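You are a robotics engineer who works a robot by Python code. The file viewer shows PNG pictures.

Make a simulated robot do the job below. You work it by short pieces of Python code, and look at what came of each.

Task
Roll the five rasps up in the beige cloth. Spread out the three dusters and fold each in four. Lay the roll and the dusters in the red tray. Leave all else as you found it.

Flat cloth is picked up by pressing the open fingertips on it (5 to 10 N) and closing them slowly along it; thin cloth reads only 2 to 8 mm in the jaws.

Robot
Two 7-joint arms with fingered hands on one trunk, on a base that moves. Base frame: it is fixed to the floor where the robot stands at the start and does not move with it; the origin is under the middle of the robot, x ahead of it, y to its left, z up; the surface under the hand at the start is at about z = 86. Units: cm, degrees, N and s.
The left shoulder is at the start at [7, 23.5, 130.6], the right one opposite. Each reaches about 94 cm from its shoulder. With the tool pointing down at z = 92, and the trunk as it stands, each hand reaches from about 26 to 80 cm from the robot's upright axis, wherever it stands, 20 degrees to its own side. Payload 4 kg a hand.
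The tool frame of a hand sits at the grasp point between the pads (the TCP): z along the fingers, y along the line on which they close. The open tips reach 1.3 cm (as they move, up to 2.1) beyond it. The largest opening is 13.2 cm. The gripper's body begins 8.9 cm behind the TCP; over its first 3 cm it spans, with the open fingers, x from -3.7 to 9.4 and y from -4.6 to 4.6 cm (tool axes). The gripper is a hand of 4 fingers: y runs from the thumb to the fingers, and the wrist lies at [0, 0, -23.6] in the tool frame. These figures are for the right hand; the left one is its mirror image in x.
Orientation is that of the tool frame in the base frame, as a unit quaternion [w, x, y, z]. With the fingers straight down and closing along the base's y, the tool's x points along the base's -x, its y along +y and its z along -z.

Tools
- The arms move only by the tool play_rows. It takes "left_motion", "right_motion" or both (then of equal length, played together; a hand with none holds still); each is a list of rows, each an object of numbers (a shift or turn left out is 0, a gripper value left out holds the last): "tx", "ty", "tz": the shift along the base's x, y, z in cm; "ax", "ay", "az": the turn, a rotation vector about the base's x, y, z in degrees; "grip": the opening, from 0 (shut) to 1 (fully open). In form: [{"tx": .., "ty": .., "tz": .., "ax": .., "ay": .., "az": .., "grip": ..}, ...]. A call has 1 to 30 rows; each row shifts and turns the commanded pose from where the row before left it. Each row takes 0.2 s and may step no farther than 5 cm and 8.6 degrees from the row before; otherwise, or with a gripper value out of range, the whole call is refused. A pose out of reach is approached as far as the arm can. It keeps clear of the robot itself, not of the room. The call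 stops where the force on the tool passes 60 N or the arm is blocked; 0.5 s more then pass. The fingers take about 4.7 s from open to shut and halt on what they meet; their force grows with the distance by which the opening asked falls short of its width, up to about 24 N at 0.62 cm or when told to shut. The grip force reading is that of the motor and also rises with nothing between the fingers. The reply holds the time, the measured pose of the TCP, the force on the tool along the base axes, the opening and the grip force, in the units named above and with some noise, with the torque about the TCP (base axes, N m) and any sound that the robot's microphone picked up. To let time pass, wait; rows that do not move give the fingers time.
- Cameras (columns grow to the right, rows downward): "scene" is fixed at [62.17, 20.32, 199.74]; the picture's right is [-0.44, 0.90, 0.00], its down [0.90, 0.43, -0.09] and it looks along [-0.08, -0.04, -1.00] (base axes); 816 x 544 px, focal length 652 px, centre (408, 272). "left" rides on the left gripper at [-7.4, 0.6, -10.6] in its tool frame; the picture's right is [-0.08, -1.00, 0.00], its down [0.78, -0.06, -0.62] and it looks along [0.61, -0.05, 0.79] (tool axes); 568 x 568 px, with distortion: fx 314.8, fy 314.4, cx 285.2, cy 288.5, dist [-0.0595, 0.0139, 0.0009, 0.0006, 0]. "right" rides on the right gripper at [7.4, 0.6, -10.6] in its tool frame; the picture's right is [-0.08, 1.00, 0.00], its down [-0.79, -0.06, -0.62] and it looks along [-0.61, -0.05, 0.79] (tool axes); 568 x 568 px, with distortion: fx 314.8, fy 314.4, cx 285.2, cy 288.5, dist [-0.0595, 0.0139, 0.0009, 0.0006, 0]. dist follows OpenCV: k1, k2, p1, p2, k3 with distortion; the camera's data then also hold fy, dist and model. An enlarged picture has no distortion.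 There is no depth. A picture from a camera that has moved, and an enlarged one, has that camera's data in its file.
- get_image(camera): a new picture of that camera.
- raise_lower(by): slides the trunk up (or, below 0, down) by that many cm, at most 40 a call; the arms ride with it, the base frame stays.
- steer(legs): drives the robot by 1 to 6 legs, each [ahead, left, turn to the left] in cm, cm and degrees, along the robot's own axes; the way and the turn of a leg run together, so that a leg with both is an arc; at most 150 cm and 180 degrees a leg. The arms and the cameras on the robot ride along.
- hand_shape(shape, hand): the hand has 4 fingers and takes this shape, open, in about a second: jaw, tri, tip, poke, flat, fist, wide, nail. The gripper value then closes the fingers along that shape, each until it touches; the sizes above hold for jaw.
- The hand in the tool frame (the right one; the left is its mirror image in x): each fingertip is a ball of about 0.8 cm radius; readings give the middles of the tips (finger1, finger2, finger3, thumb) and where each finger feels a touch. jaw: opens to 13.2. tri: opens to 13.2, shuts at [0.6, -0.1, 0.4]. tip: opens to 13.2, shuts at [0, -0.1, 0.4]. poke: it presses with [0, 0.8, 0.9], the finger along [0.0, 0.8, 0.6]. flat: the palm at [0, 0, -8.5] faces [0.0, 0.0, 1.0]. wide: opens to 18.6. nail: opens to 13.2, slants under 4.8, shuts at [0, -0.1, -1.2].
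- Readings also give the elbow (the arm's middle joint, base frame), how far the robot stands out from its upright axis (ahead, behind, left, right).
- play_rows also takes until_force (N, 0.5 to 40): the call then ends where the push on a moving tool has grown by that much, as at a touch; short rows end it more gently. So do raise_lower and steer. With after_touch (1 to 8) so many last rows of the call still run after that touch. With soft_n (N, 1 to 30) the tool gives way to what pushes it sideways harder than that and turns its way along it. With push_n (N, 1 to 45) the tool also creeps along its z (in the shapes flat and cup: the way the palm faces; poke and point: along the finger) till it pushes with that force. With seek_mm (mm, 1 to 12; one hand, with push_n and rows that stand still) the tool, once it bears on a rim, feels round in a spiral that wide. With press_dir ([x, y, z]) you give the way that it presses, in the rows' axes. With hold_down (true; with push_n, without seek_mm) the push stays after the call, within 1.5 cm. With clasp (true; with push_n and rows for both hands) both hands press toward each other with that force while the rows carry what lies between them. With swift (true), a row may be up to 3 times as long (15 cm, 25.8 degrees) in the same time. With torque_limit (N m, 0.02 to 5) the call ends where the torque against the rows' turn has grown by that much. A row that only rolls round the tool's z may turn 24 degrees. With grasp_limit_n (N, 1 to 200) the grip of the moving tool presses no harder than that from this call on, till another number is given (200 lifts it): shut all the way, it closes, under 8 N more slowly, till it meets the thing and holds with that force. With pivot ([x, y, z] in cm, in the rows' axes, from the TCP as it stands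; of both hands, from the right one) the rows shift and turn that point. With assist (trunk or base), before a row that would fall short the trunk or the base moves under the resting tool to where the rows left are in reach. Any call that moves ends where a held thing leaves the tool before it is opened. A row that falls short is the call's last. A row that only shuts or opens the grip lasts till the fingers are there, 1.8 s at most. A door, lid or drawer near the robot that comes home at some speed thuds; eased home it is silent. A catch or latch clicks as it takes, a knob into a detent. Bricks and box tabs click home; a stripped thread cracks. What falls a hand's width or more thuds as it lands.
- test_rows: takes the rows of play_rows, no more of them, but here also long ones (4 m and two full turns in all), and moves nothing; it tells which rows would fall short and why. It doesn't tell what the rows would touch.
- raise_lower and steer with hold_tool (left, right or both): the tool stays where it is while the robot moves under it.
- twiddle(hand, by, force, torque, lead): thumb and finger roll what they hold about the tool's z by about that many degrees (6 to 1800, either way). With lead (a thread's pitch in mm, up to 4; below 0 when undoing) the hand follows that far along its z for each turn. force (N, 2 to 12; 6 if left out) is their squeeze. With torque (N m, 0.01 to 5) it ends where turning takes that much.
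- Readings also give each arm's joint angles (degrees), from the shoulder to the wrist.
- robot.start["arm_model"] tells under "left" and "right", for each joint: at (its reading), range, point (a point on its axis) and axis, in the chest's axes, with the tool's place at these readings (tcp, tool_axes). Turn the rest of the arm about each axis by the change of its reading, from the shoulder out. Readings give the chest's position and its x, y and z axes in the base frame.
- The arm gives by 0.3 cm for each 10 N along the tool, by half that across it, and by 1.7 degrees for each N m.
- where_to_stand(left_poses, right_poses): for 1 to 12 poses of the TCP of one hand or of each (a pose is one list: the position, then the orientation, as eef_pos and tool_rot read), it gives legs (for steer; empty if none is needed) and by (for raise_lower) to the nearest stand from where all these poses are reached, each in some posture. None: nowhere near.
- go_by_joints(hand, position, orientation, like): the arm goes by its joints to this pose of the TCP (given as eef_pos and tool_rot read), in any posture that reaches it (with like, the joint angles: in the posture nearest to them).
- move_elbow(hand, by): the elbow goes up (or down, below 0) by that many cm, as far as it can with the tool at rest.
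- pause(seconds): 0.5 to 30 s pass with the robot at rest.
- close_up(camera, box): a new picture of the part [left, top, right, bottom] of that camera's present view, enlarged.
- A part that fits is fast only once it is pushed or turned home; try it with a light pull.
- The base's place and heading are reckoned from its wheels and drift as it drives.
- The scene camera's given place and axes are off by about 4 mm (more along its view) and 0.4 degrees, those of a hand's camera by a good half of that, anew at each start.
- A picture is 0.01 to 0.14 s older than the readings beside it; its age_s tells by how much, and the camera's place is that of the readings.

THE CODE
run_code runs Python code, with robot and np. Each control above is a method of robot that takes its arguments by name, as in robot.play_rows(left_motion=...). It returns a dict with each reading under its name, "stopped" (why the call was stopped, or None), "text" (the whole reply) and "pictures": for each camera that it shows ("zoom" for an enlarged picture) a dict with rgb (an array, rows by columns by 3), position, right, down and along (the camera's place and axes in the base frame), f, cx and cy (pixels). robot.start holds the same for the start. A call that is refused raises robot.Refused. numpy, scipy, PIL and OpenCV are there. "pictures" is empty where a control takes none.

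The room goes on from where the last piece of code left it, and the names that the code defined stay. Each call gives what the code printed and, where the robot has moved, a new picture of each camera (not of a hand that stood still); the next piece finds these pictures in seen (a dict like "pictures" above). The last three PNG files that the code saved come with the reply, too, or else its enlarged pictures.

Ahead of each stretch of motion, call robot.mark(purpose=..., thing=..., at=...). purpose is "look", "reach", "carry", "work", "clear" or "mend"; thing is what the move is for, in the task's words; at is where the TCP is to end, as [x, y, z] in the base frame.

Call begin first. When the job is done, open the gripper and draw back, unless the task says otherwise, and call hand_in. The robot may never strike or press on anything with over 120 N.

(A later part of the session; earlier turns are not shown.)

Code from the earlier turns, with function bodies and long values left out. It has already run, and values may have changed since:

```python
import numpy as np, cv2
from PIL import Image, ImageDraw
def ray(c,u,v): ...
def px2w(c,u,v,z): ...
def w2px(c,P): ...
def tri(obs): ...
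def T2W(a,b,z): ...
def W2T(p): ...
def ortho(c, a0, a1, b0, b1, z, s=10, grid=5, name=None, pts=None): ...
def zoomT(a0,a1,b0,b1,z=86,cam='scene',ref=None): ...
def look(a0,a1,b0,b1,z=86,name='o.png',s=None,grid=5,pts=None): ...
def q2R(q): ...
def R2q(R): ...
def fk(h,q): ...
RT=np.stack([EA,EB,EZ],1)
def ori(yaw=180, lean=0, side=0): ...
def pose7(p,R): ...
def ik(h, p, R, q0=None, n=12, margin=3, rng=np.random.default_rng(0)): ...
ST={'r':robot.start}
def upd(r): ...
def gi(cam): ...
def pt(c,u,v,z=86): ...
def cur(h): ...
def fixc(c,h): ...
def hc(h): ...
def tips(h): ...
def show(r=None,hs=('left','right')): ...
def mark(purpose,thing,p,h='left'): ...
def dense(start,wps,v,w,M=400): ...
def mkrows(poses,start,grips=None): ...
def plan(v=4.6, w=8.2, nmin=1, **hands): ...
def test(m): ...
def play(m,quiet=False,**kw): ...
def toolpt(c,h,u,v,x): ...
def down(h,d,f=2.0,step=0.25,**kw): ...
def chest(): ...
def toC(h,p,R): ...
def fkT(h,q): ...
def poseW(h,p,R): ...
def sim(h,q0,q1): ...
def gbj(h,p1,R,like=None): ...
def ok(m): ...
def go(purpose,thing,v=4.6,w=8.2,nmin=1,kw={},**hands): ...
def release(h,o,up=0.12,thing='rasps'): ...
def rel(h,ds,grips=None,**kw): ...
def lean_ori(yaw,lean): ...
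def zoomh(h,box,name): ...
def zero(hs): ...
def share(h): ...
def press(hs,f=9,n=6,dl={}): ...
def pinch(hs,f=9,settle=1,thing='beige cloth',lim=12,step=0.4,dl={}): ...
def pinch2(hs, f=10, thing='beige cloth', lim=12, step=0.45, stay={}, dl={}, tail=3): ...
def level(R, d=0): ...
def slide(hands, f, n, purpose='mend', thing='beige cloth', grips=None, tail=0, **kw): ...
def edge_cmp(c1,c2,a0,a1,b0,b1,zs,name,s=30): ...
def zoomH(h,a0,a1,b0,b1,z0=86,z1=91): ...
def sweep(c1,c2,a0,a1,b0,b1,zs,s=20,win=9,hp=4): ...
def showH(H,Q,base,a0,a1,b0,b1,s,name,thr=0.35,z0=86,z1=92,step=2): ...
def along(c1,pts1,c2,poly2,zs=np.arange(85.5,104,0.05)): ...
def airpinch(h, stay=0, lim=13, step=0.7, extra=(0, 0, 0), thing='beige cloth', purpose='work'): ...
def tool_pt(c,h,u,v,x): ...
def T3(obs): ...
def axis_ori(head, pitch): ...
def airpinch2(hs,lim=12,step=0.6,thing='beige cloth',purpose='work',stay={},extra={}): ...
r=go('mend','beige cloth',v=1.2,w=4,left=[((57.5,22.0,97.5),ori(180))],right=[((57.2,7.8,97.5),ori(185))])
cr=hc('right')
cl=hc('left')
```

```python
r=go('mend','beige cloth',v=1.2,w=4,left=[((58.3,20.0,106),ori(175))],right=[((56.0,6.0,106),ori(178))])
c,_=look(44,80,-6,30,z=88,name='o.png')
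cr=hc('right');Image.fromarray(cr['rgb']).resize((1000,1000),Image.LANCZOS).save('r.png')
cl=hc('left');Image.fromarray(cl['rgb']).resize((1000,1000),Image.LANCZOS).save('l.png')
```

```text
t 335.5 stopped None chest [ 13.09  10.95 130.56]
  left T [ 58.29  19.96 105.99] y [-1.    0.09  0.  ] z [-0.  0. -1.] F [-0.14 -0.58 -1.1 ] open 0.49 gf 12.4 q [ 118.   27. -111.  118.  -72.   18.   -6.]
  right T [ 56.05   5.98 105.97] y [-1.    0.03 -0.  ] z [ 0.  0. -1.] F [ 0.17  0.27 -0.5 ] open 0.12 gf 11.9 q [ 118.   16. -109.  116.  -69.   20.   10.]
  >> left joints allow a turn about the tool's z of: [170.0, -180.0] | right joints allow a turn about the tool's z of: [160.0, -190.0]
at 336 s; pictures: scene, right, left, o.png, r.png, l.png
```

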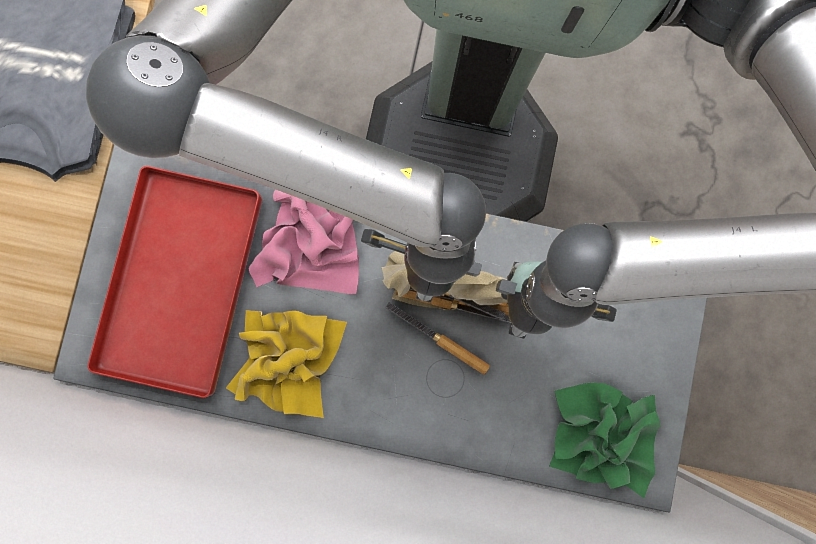

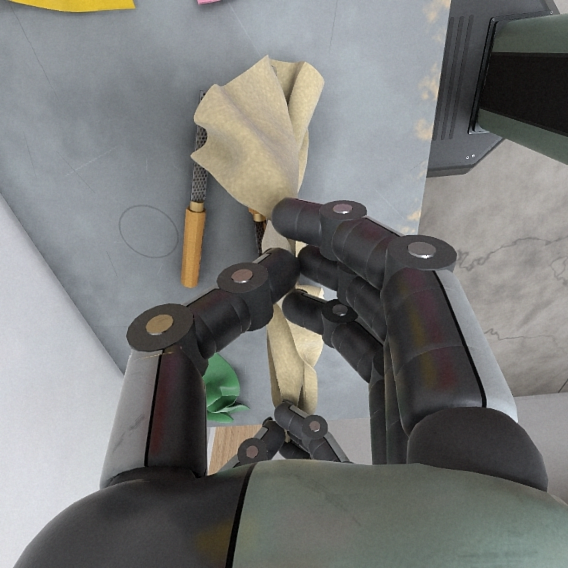

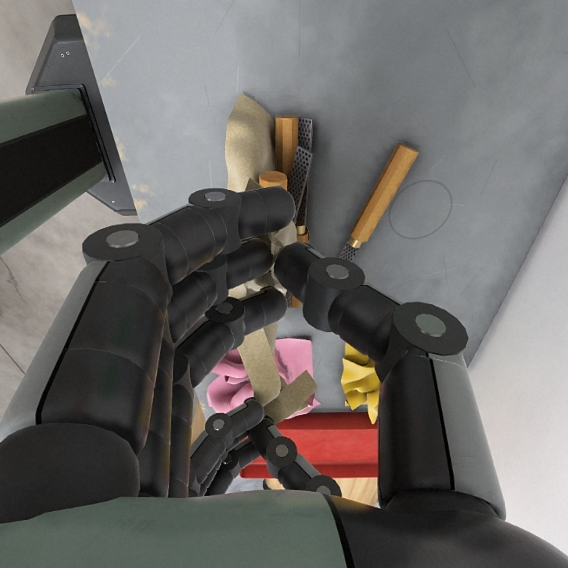

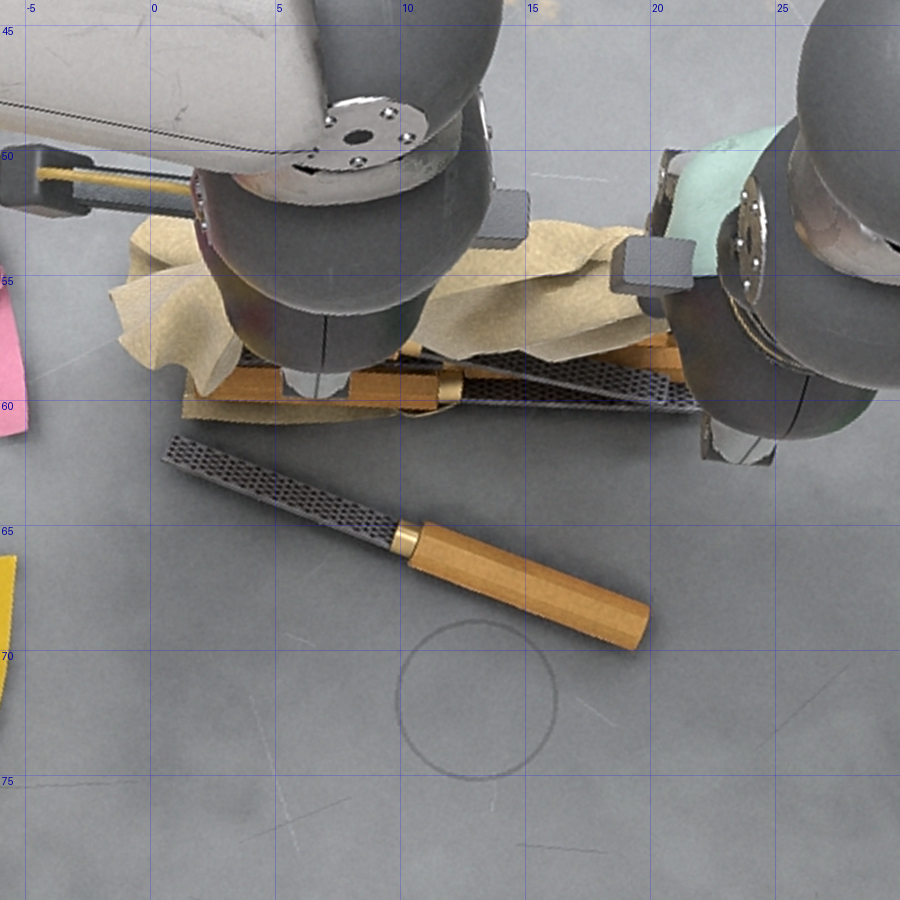

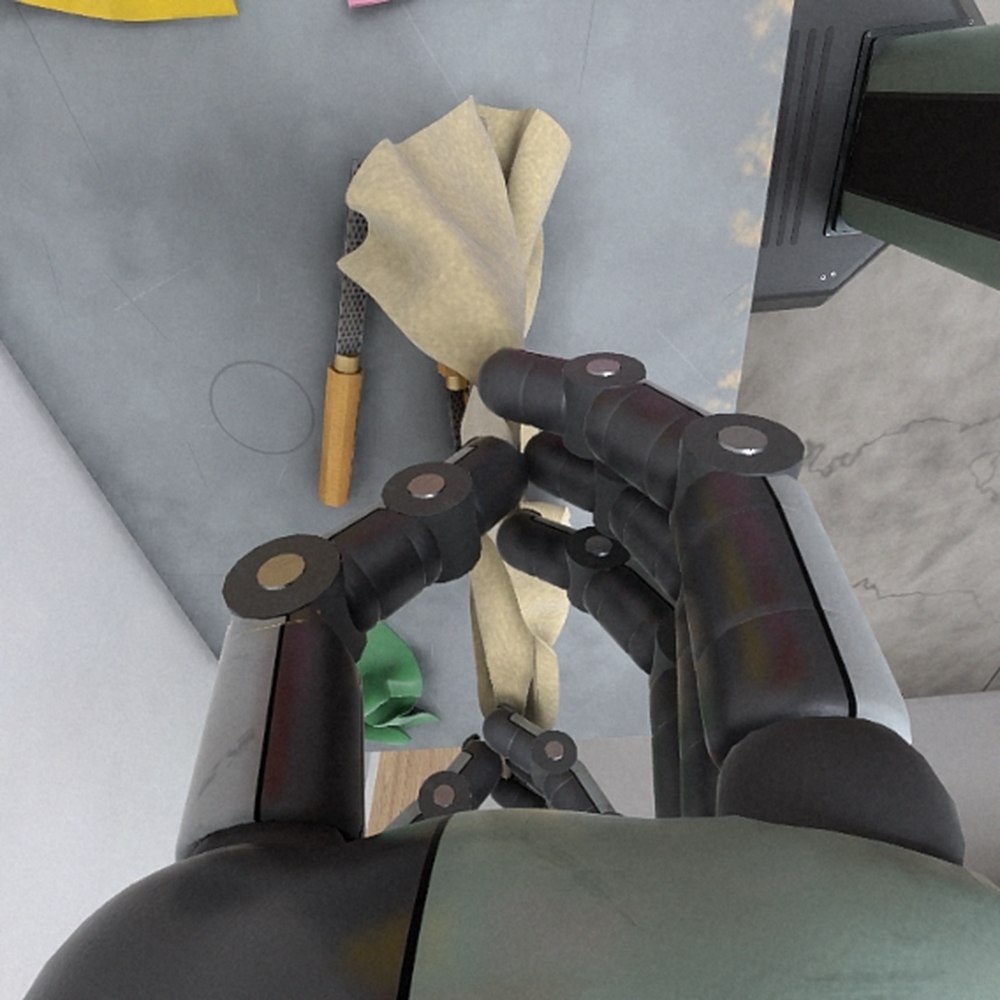

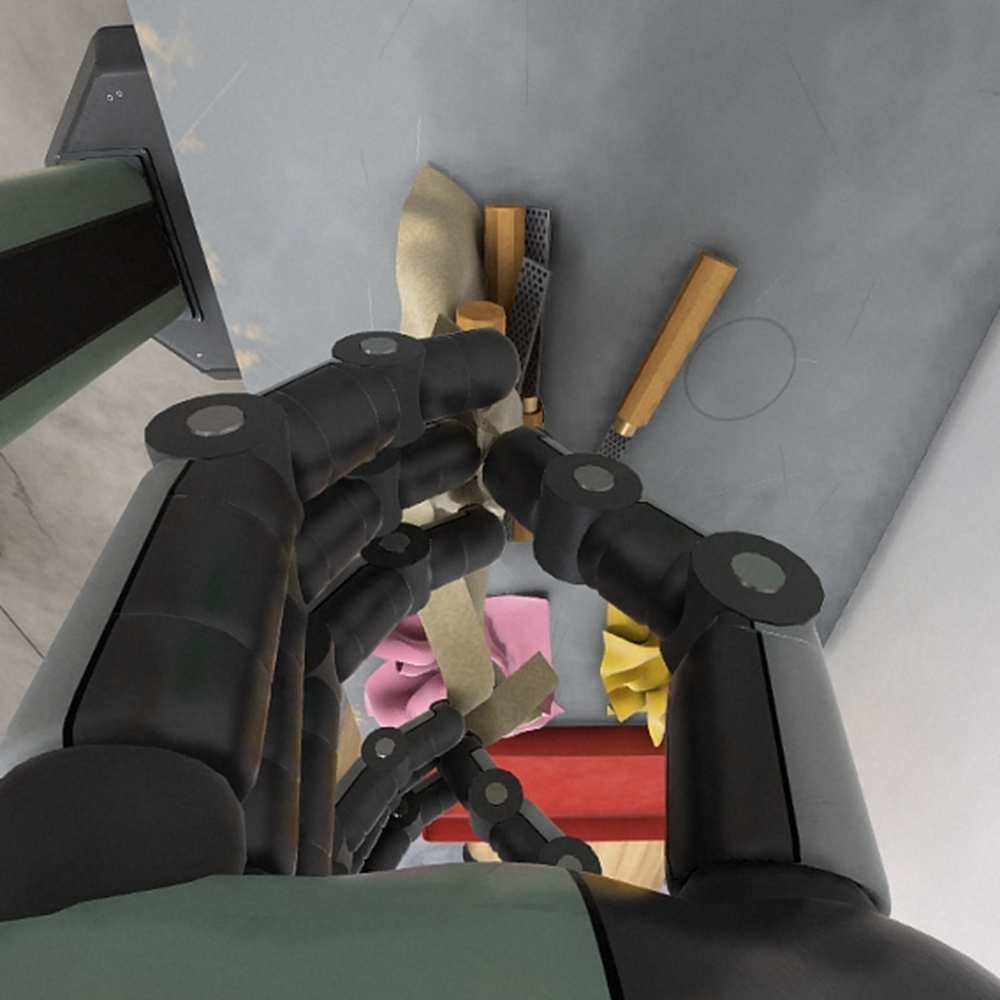

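```python
r=go('mend','beige cloth',v=1.2,w=4,left=[((56.3,19.0,114),ori(178))],right=[((55.5,4.8,115),ori(178))])
c,_=look(44,80,-6,30,z=88,name='o.png')
cr=hc('right');Image.fromarray(cr['rgb']).resize((1000,1000),Image.LANCZOS).save('r.png')
cl=hc('left');Image.fromarray(cl['rgb']).resize((1000,1000),Image.LANCZOS).save('l.png')
```

```text
t 338.9 stopped None chest [ 13.05  10.93 130.52]
  left T [ 56.26  19.05 114.01] y [-1.    0.04  0.  ] z [-0.  0. -1.] F [-0.31 -0.44 -0.6 ] open 0.49 gf 11.8 q [ 132.   26. -111.  120.  -70.   31.    0.]
  right T [ 55.53   4.84 115.08] y [-1.    0.04 -0.  ] z [ 0.  0. -1.] F [-0.95 -0.08  0.1 ] open 0.12 gf 12.1 q [ 131.   19. -107.  116.  -70.   33.    9.]
  >> left joints allow a turn about the tool's z of: [180.0, -170.0] | right joints allow a turn about the tool's z of: [160.0, -190.0]
at 340 s; pictures: scene, right, left, o.png, r.png, l.png
```

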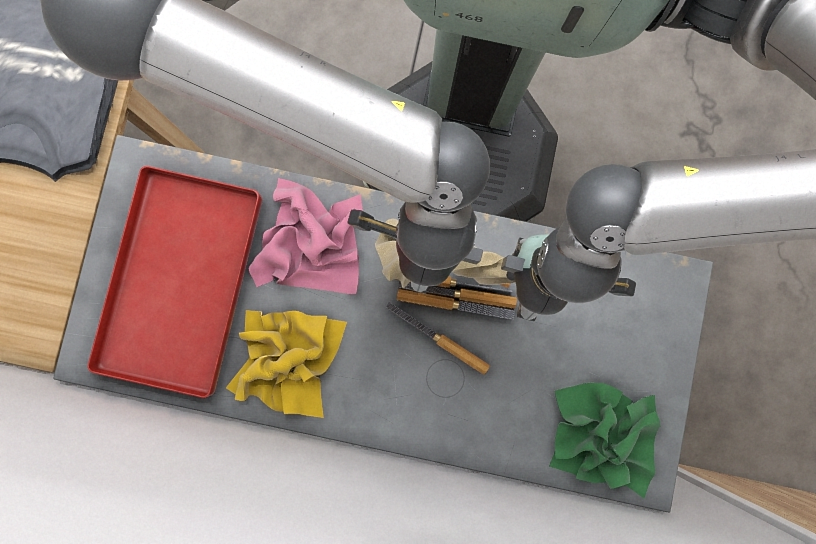

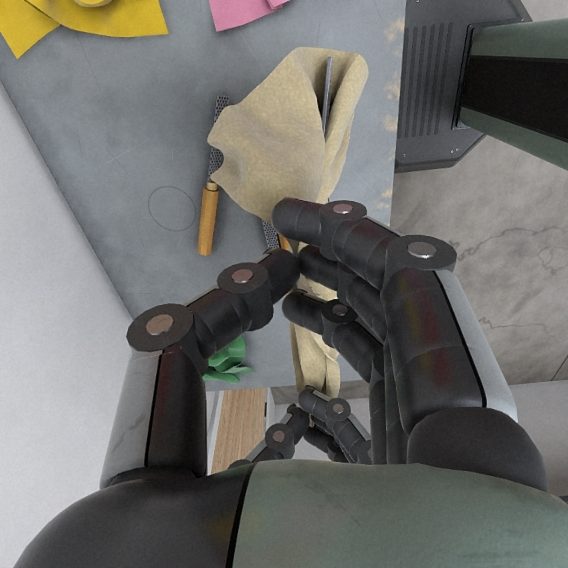

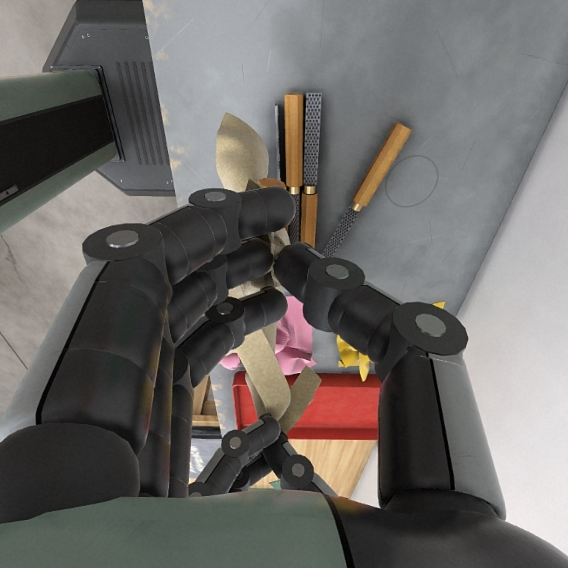

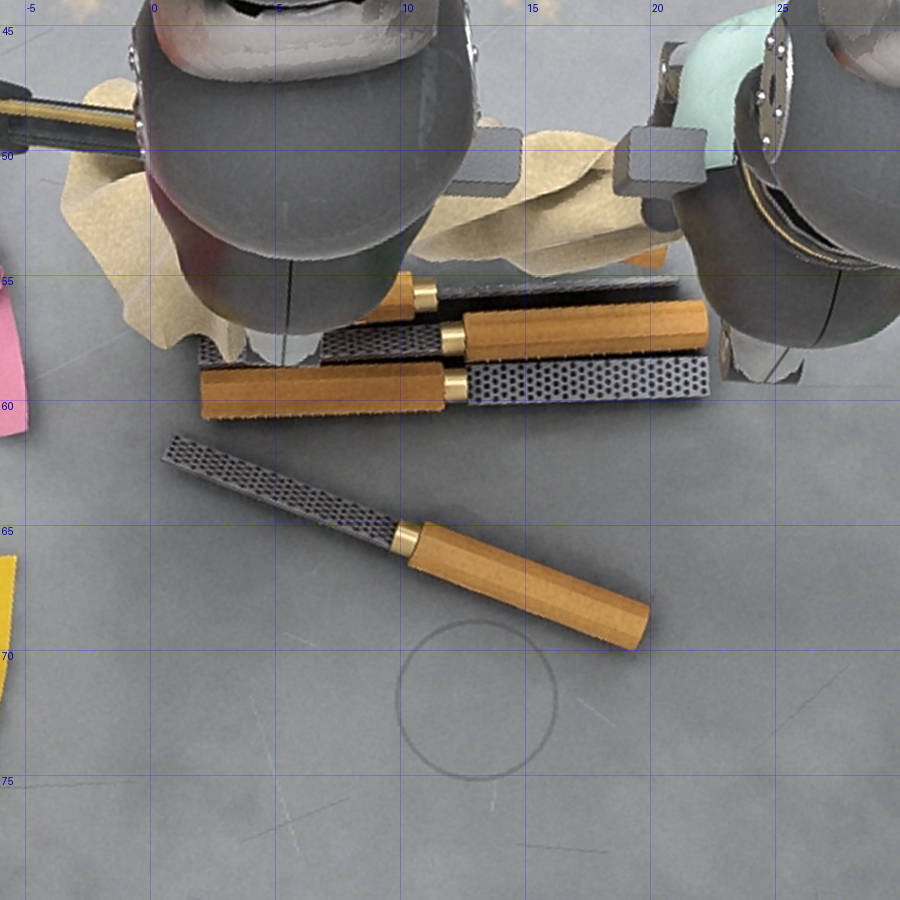

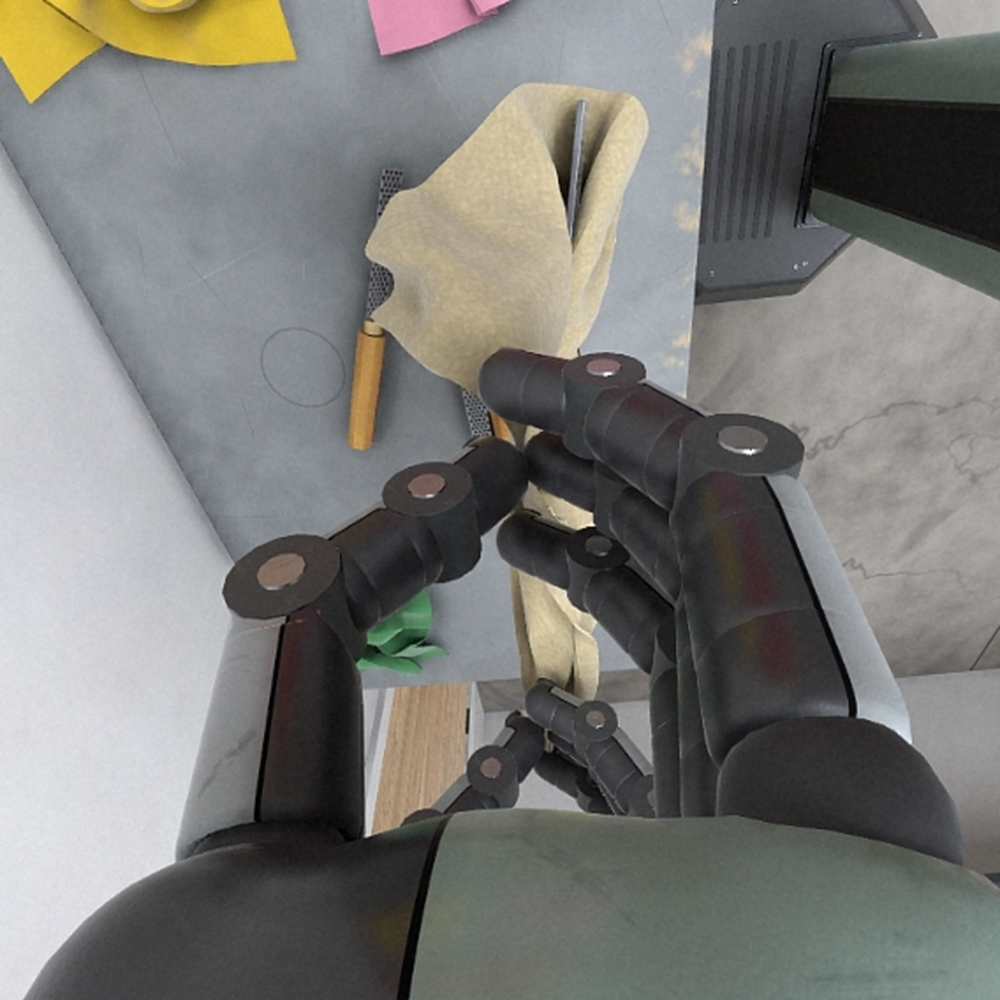

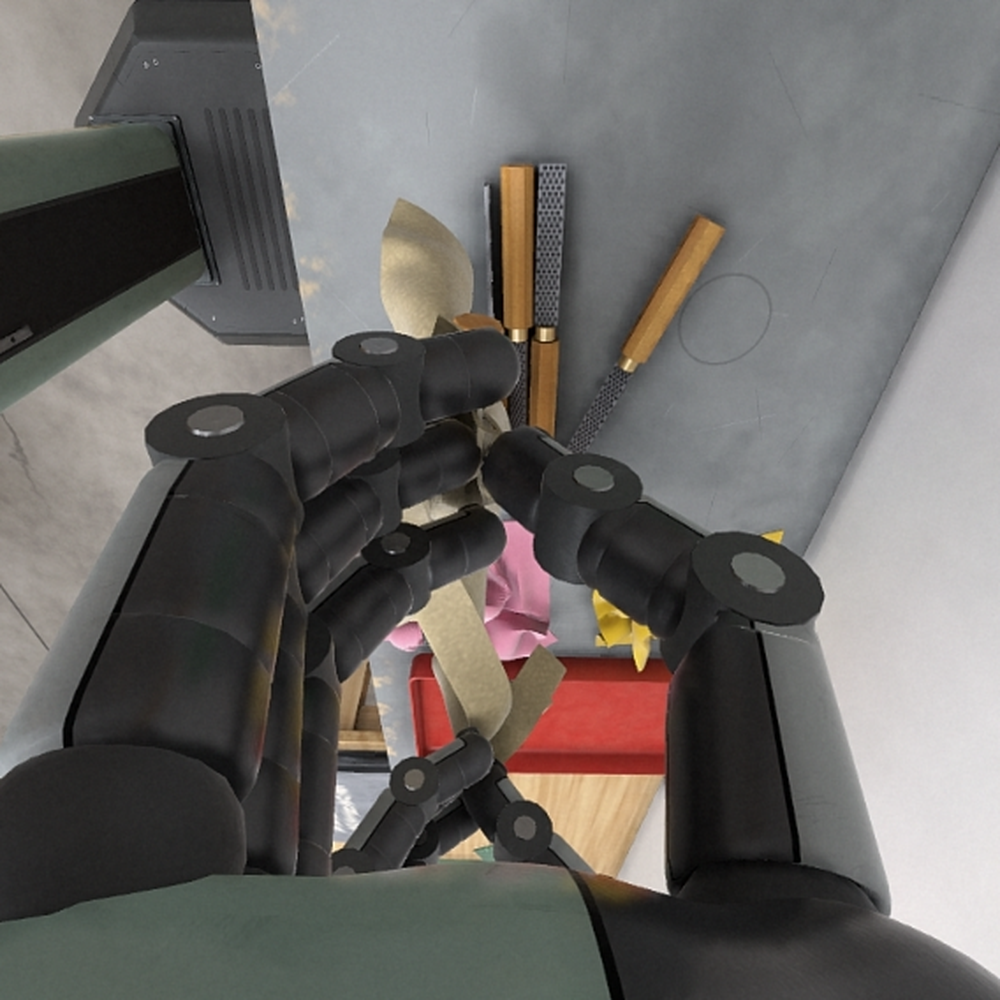

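```python
r=go('mend','beige cloth',v=3.0,w=4,left=[((70,20,114.5),ori(180)),((80,21,111.5),ori(180,4)),((79.5,21,106),ori(180,3)),((76,21,99),ori(180)),((72.0,21,92.5),ori(180))],right=[((70,6,115),ori(180)),((80,7,112),ori(180,4)),((79.5,7,106.5),ori(180,3)),((75.5,7,99),ori(180)),((70.5,7,92.5),ori(180))])
c,_=look(56,87,-6,32,z=88,name='o.png')
cr=hc('right');Image.fromarray(cr['rgb']).resize((1000,1000),Image.LANCZOS).save('r.png')
cl=hc('left');Image.fromarray(cl['rgb']).resize((1000,1000),Image.LANCZOS).save('l.png')
```

```text
t 345.1 stopped None chest [ 13.21  10.97 130.67]
  left T [71.96 21.04 92.48] y [-1.   -0.   -0.01] z [ 0.01 -0.01 -1.  ] F [-0.29 -0.34 -0.2 ] open 0.49 gf 12.3 q [ 103.   16. -126.   84.  -59.   16.  -22.]
  right T [70.44  7.09 92.47] y [-1. -0.  0.] z [-0. -0. -1.] F [-0.29 -0.34  0.3 ] open 0.1 gf 11.9 q [ 102.    4. -123.   78.  -60.   18.  -14.]
  >> left joints allow a turn about the tool's z of: [160.0, -200.0] | right joints allow a turn about the tool's z of: [200.0, -170.0]
at 346 s; pictures: scene, right, left, o.png, r.png, l.png
```

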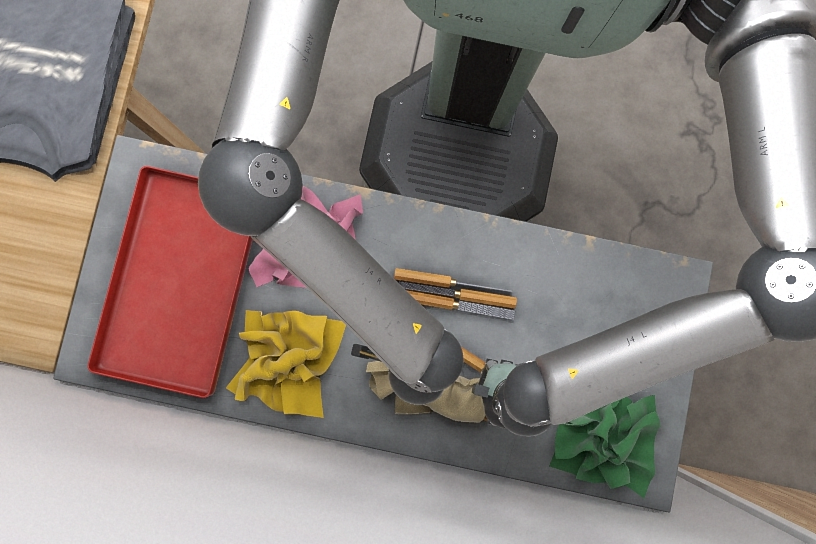

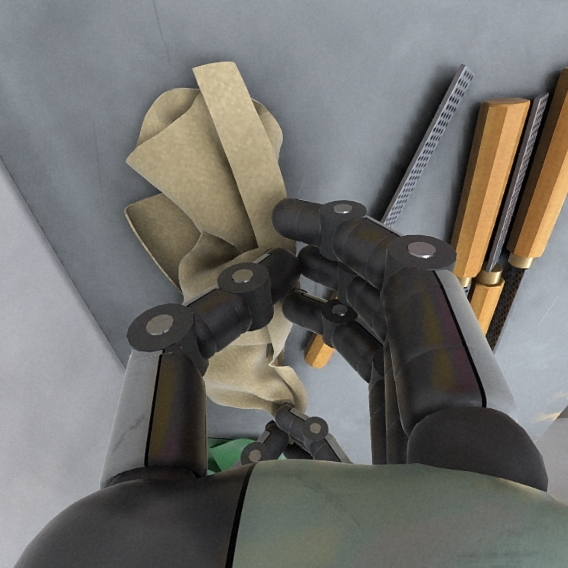

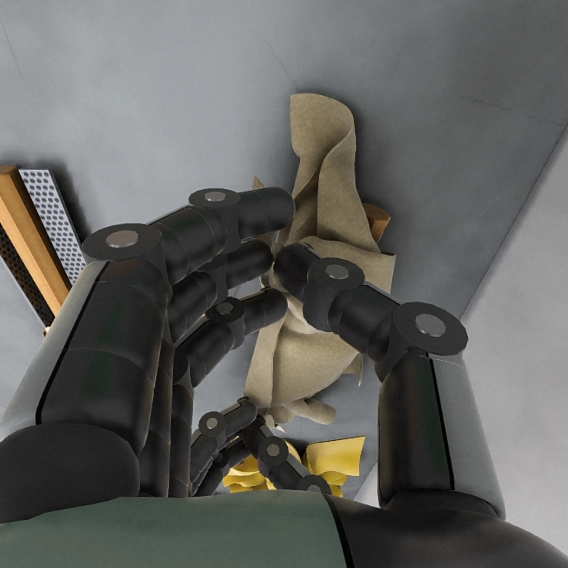

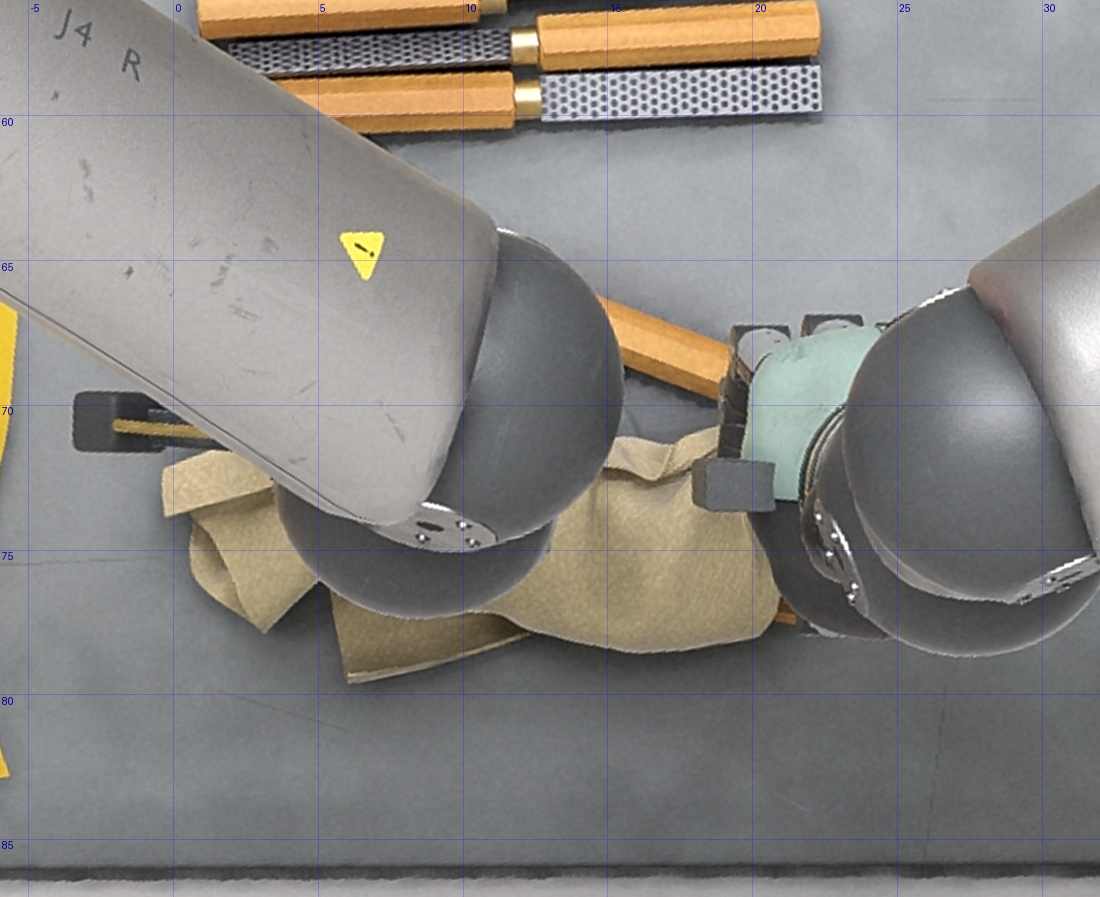

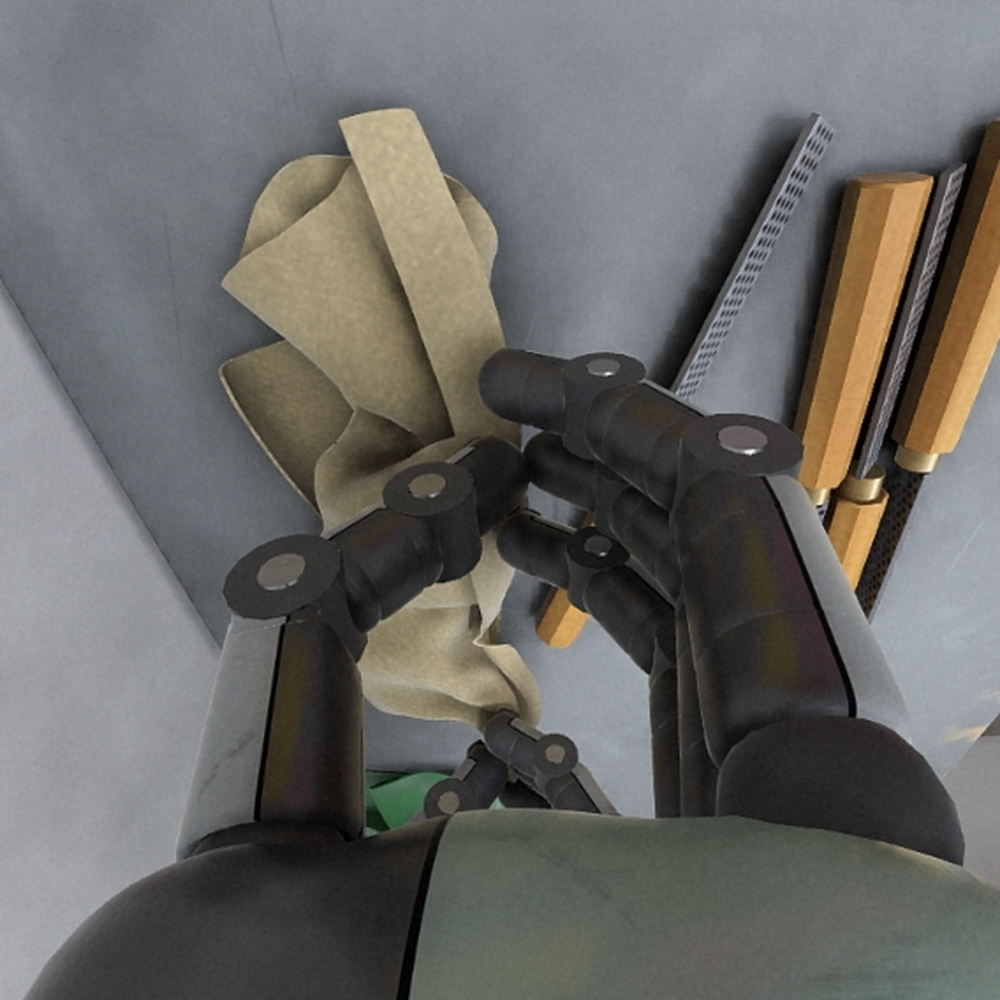

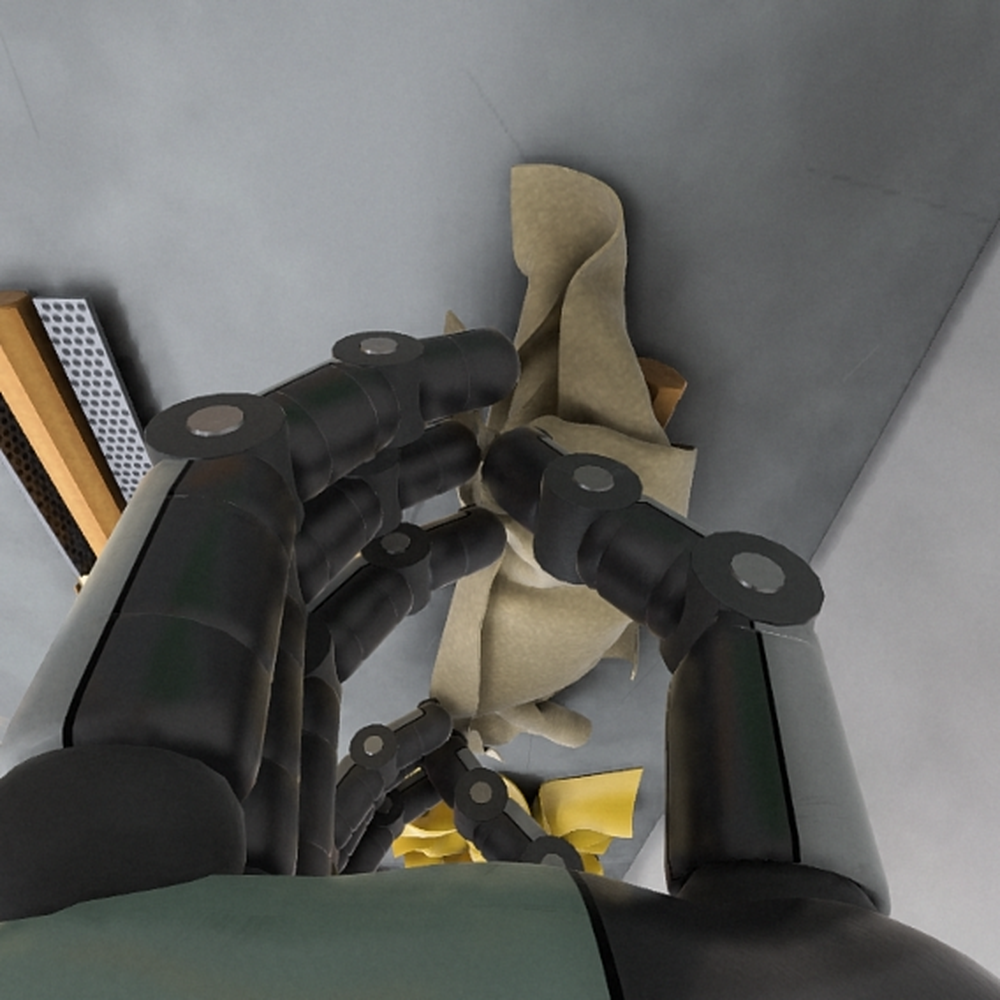

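```python
r=go('mend','beige cloth',v=2.0,w=4,right=[((70.5,5.5,92.5),ori(180),3.5),((70.5,1,95.5),ori(180),3.5),((71,-8,99),ori(180),3.5)],left=[((71.8,20,93.0),ori(180)),((71,14.5,94),ori(170)),((70,7.0,93),ori(160))])
c,_=look(56,87,-6,32,z=88,name='o.png')
cl=hc('left');Image.fromarray(cl['rgb']).resize((1000,1000),Image.LANCZOS).save('l.png')
```

```text
t 348.9 stopped None chest [ 13.18  10.81 130.65]
  right T [71.05 -7.93 99.02] y [-1. -0.  0.] z [ 0.  0. -1.] F [0.  0.  0.9] open 3.52 gf 0.0 q [ 112.   24. -126.   91.  -64.   19.  -25.]
  left T [69.99  6.97 93.1 ] y [-0.94  0.34  0.01] z [-0.01  0.   -1.  ] F [-0.29  0.07 -0.2 ] open 0.49 gf 12.1 q [ 102.   -3. -124.   74.  -60.   21.  -31.]
  >> left joints allow a turn about the tool's z of: [160.0, -210.0] | right joints allow a turn about the tool's z of: [200.0, -150.0]
at 349 s; pictures: scene, right, left, o.png, l.png
```

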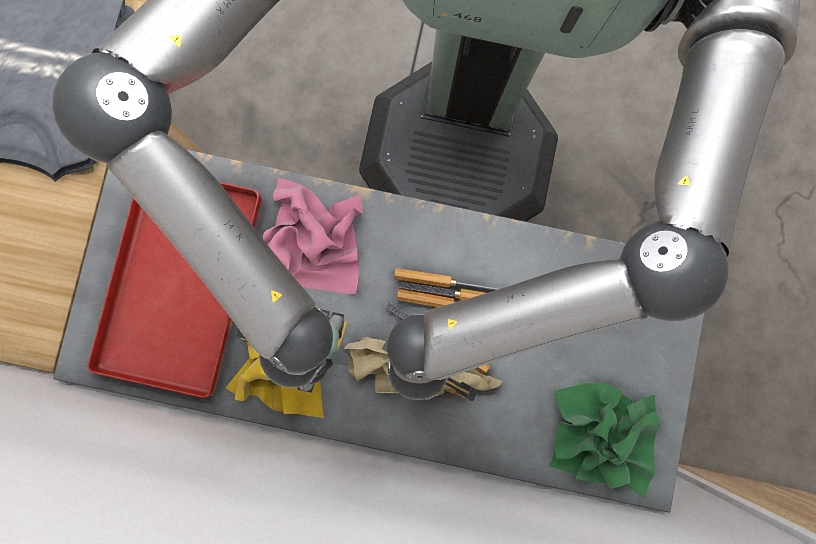

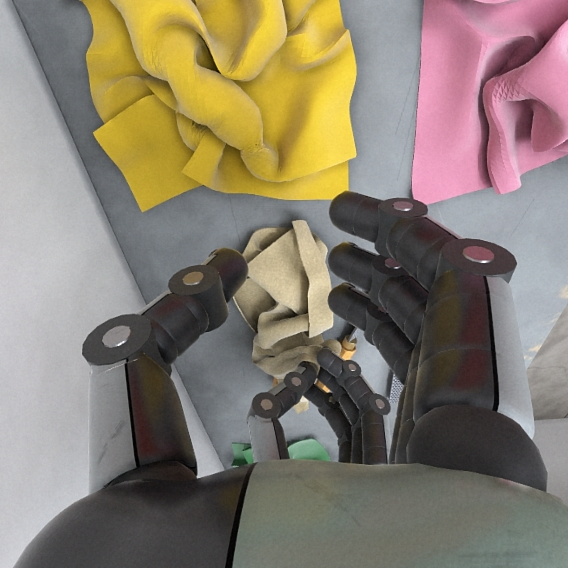

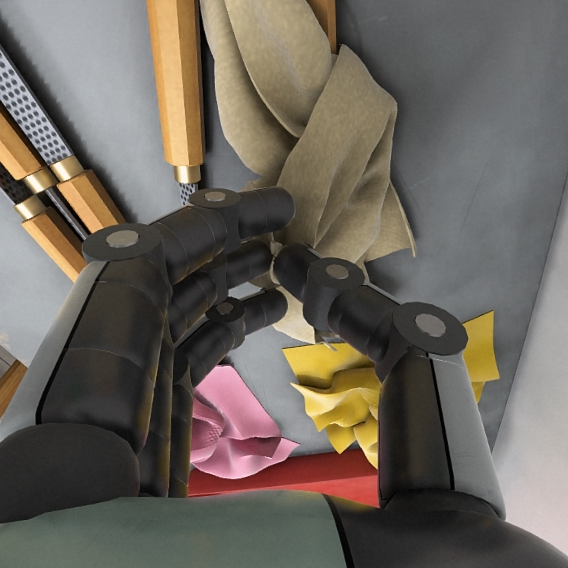

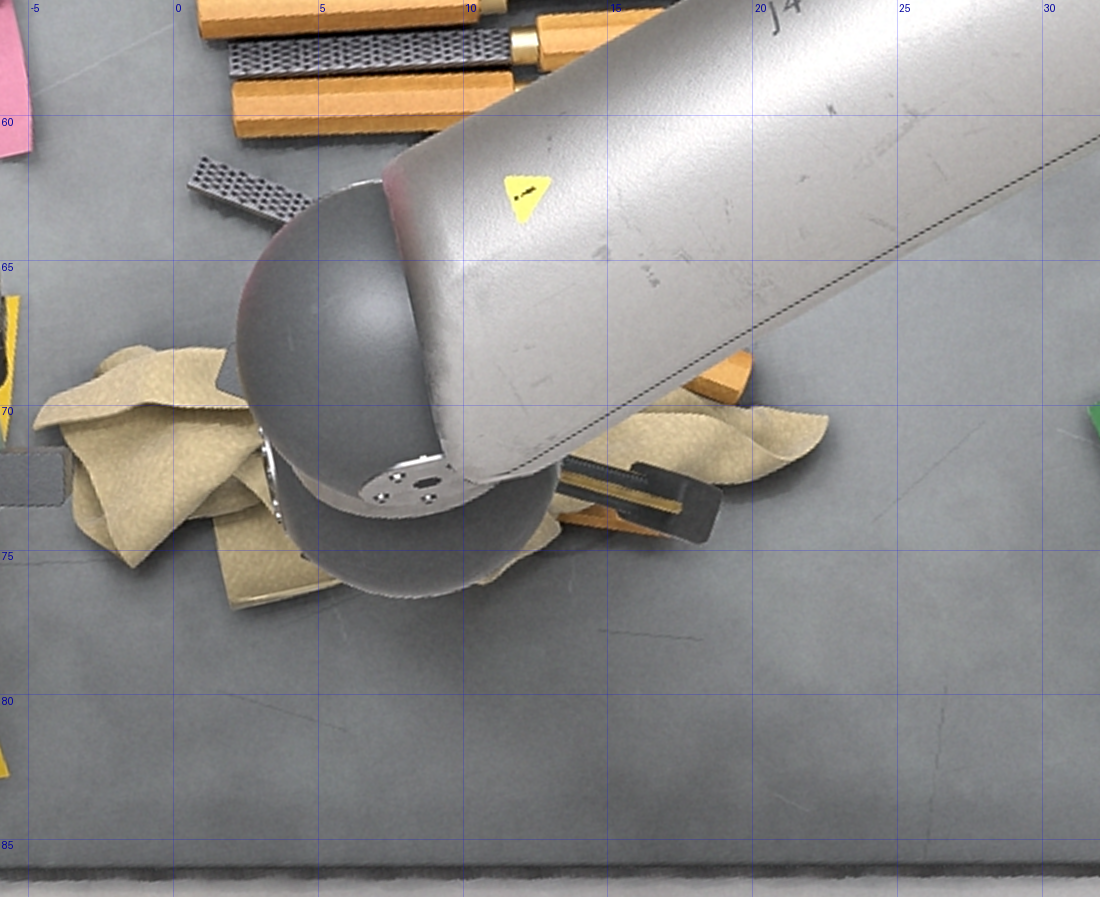

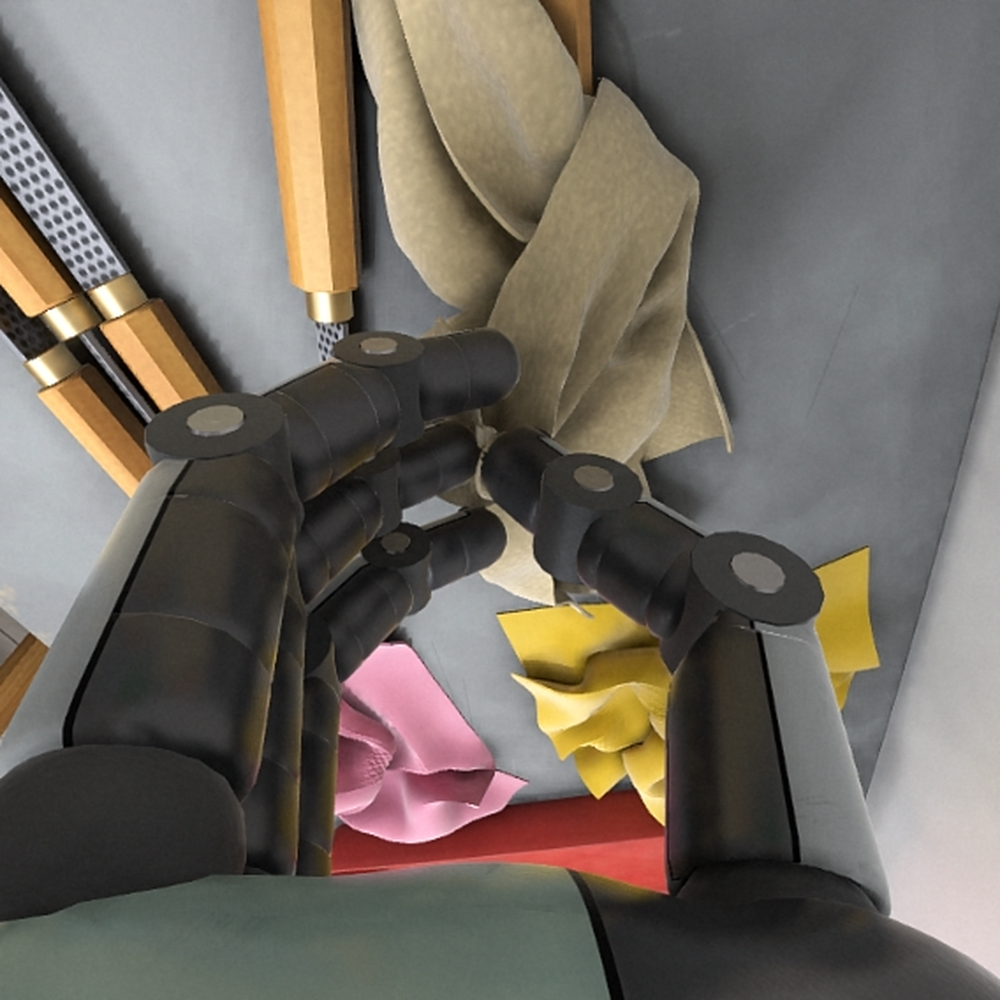

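```python
mark('mend','beige cloth',[70,6.5,92],'left')
r=rel('left',[[0,0,-0.8],[0,-0.2,-0.6],[0,-0.2,0],[0,0,0],[0,0,0.5]],[None,2.8,2.8,2.8,2.8])
r=go('mend','rasp',v=2.5,w=4,left=[((70.5,8,96),ori(162),2.8),((74,16,96),ori(170),2.8)])
c,_=look(60,84,-8,26,z=88,name='o.png')
cl=hc('left');Image.fromarray(cl['rgb']).resize((1000,1000),Image.LANCZOS).save('l.png')
zr=zoomh('right',[180,190,400,410],'r.png');Image.fromarray(zr['rgb']).resize((1000,1000),Image.LANCZOS).save('r.png')
```

```text
t 350.3 stopped None chest [ 13.18  10.79 130.65]
  left T [69.98  6.53 92.2 ] y [-0.94  0.34  0.01] z [-0.01  0.   -1.  ] F [-0.75  0.29 -0.1 ] open 2.7 gf 0.0 q [ 101.   -4. -124.   72.  -60.   21.  -32.]
  >> left joints allow a turn about the tool's z of: [160.0, -220.0]
t 352.5 stopped None chest [ 13.18  10.84 130.6 ]
  left T [74.04 16.09 95.98] y [-0.98  0.17 -0.  ] z [ 0.  0. -1.] F [-0.53 -0.49 -0.1 ] open 2.74 gf 0.1 q [ 106.    7. -125.   75.  -61.   23.  -31.]
  >> left joints allow a turn about the tool's z of: [150.0, -210.0]
at 352 s; pictures: scene, left, o.png, l.png, r.png
```

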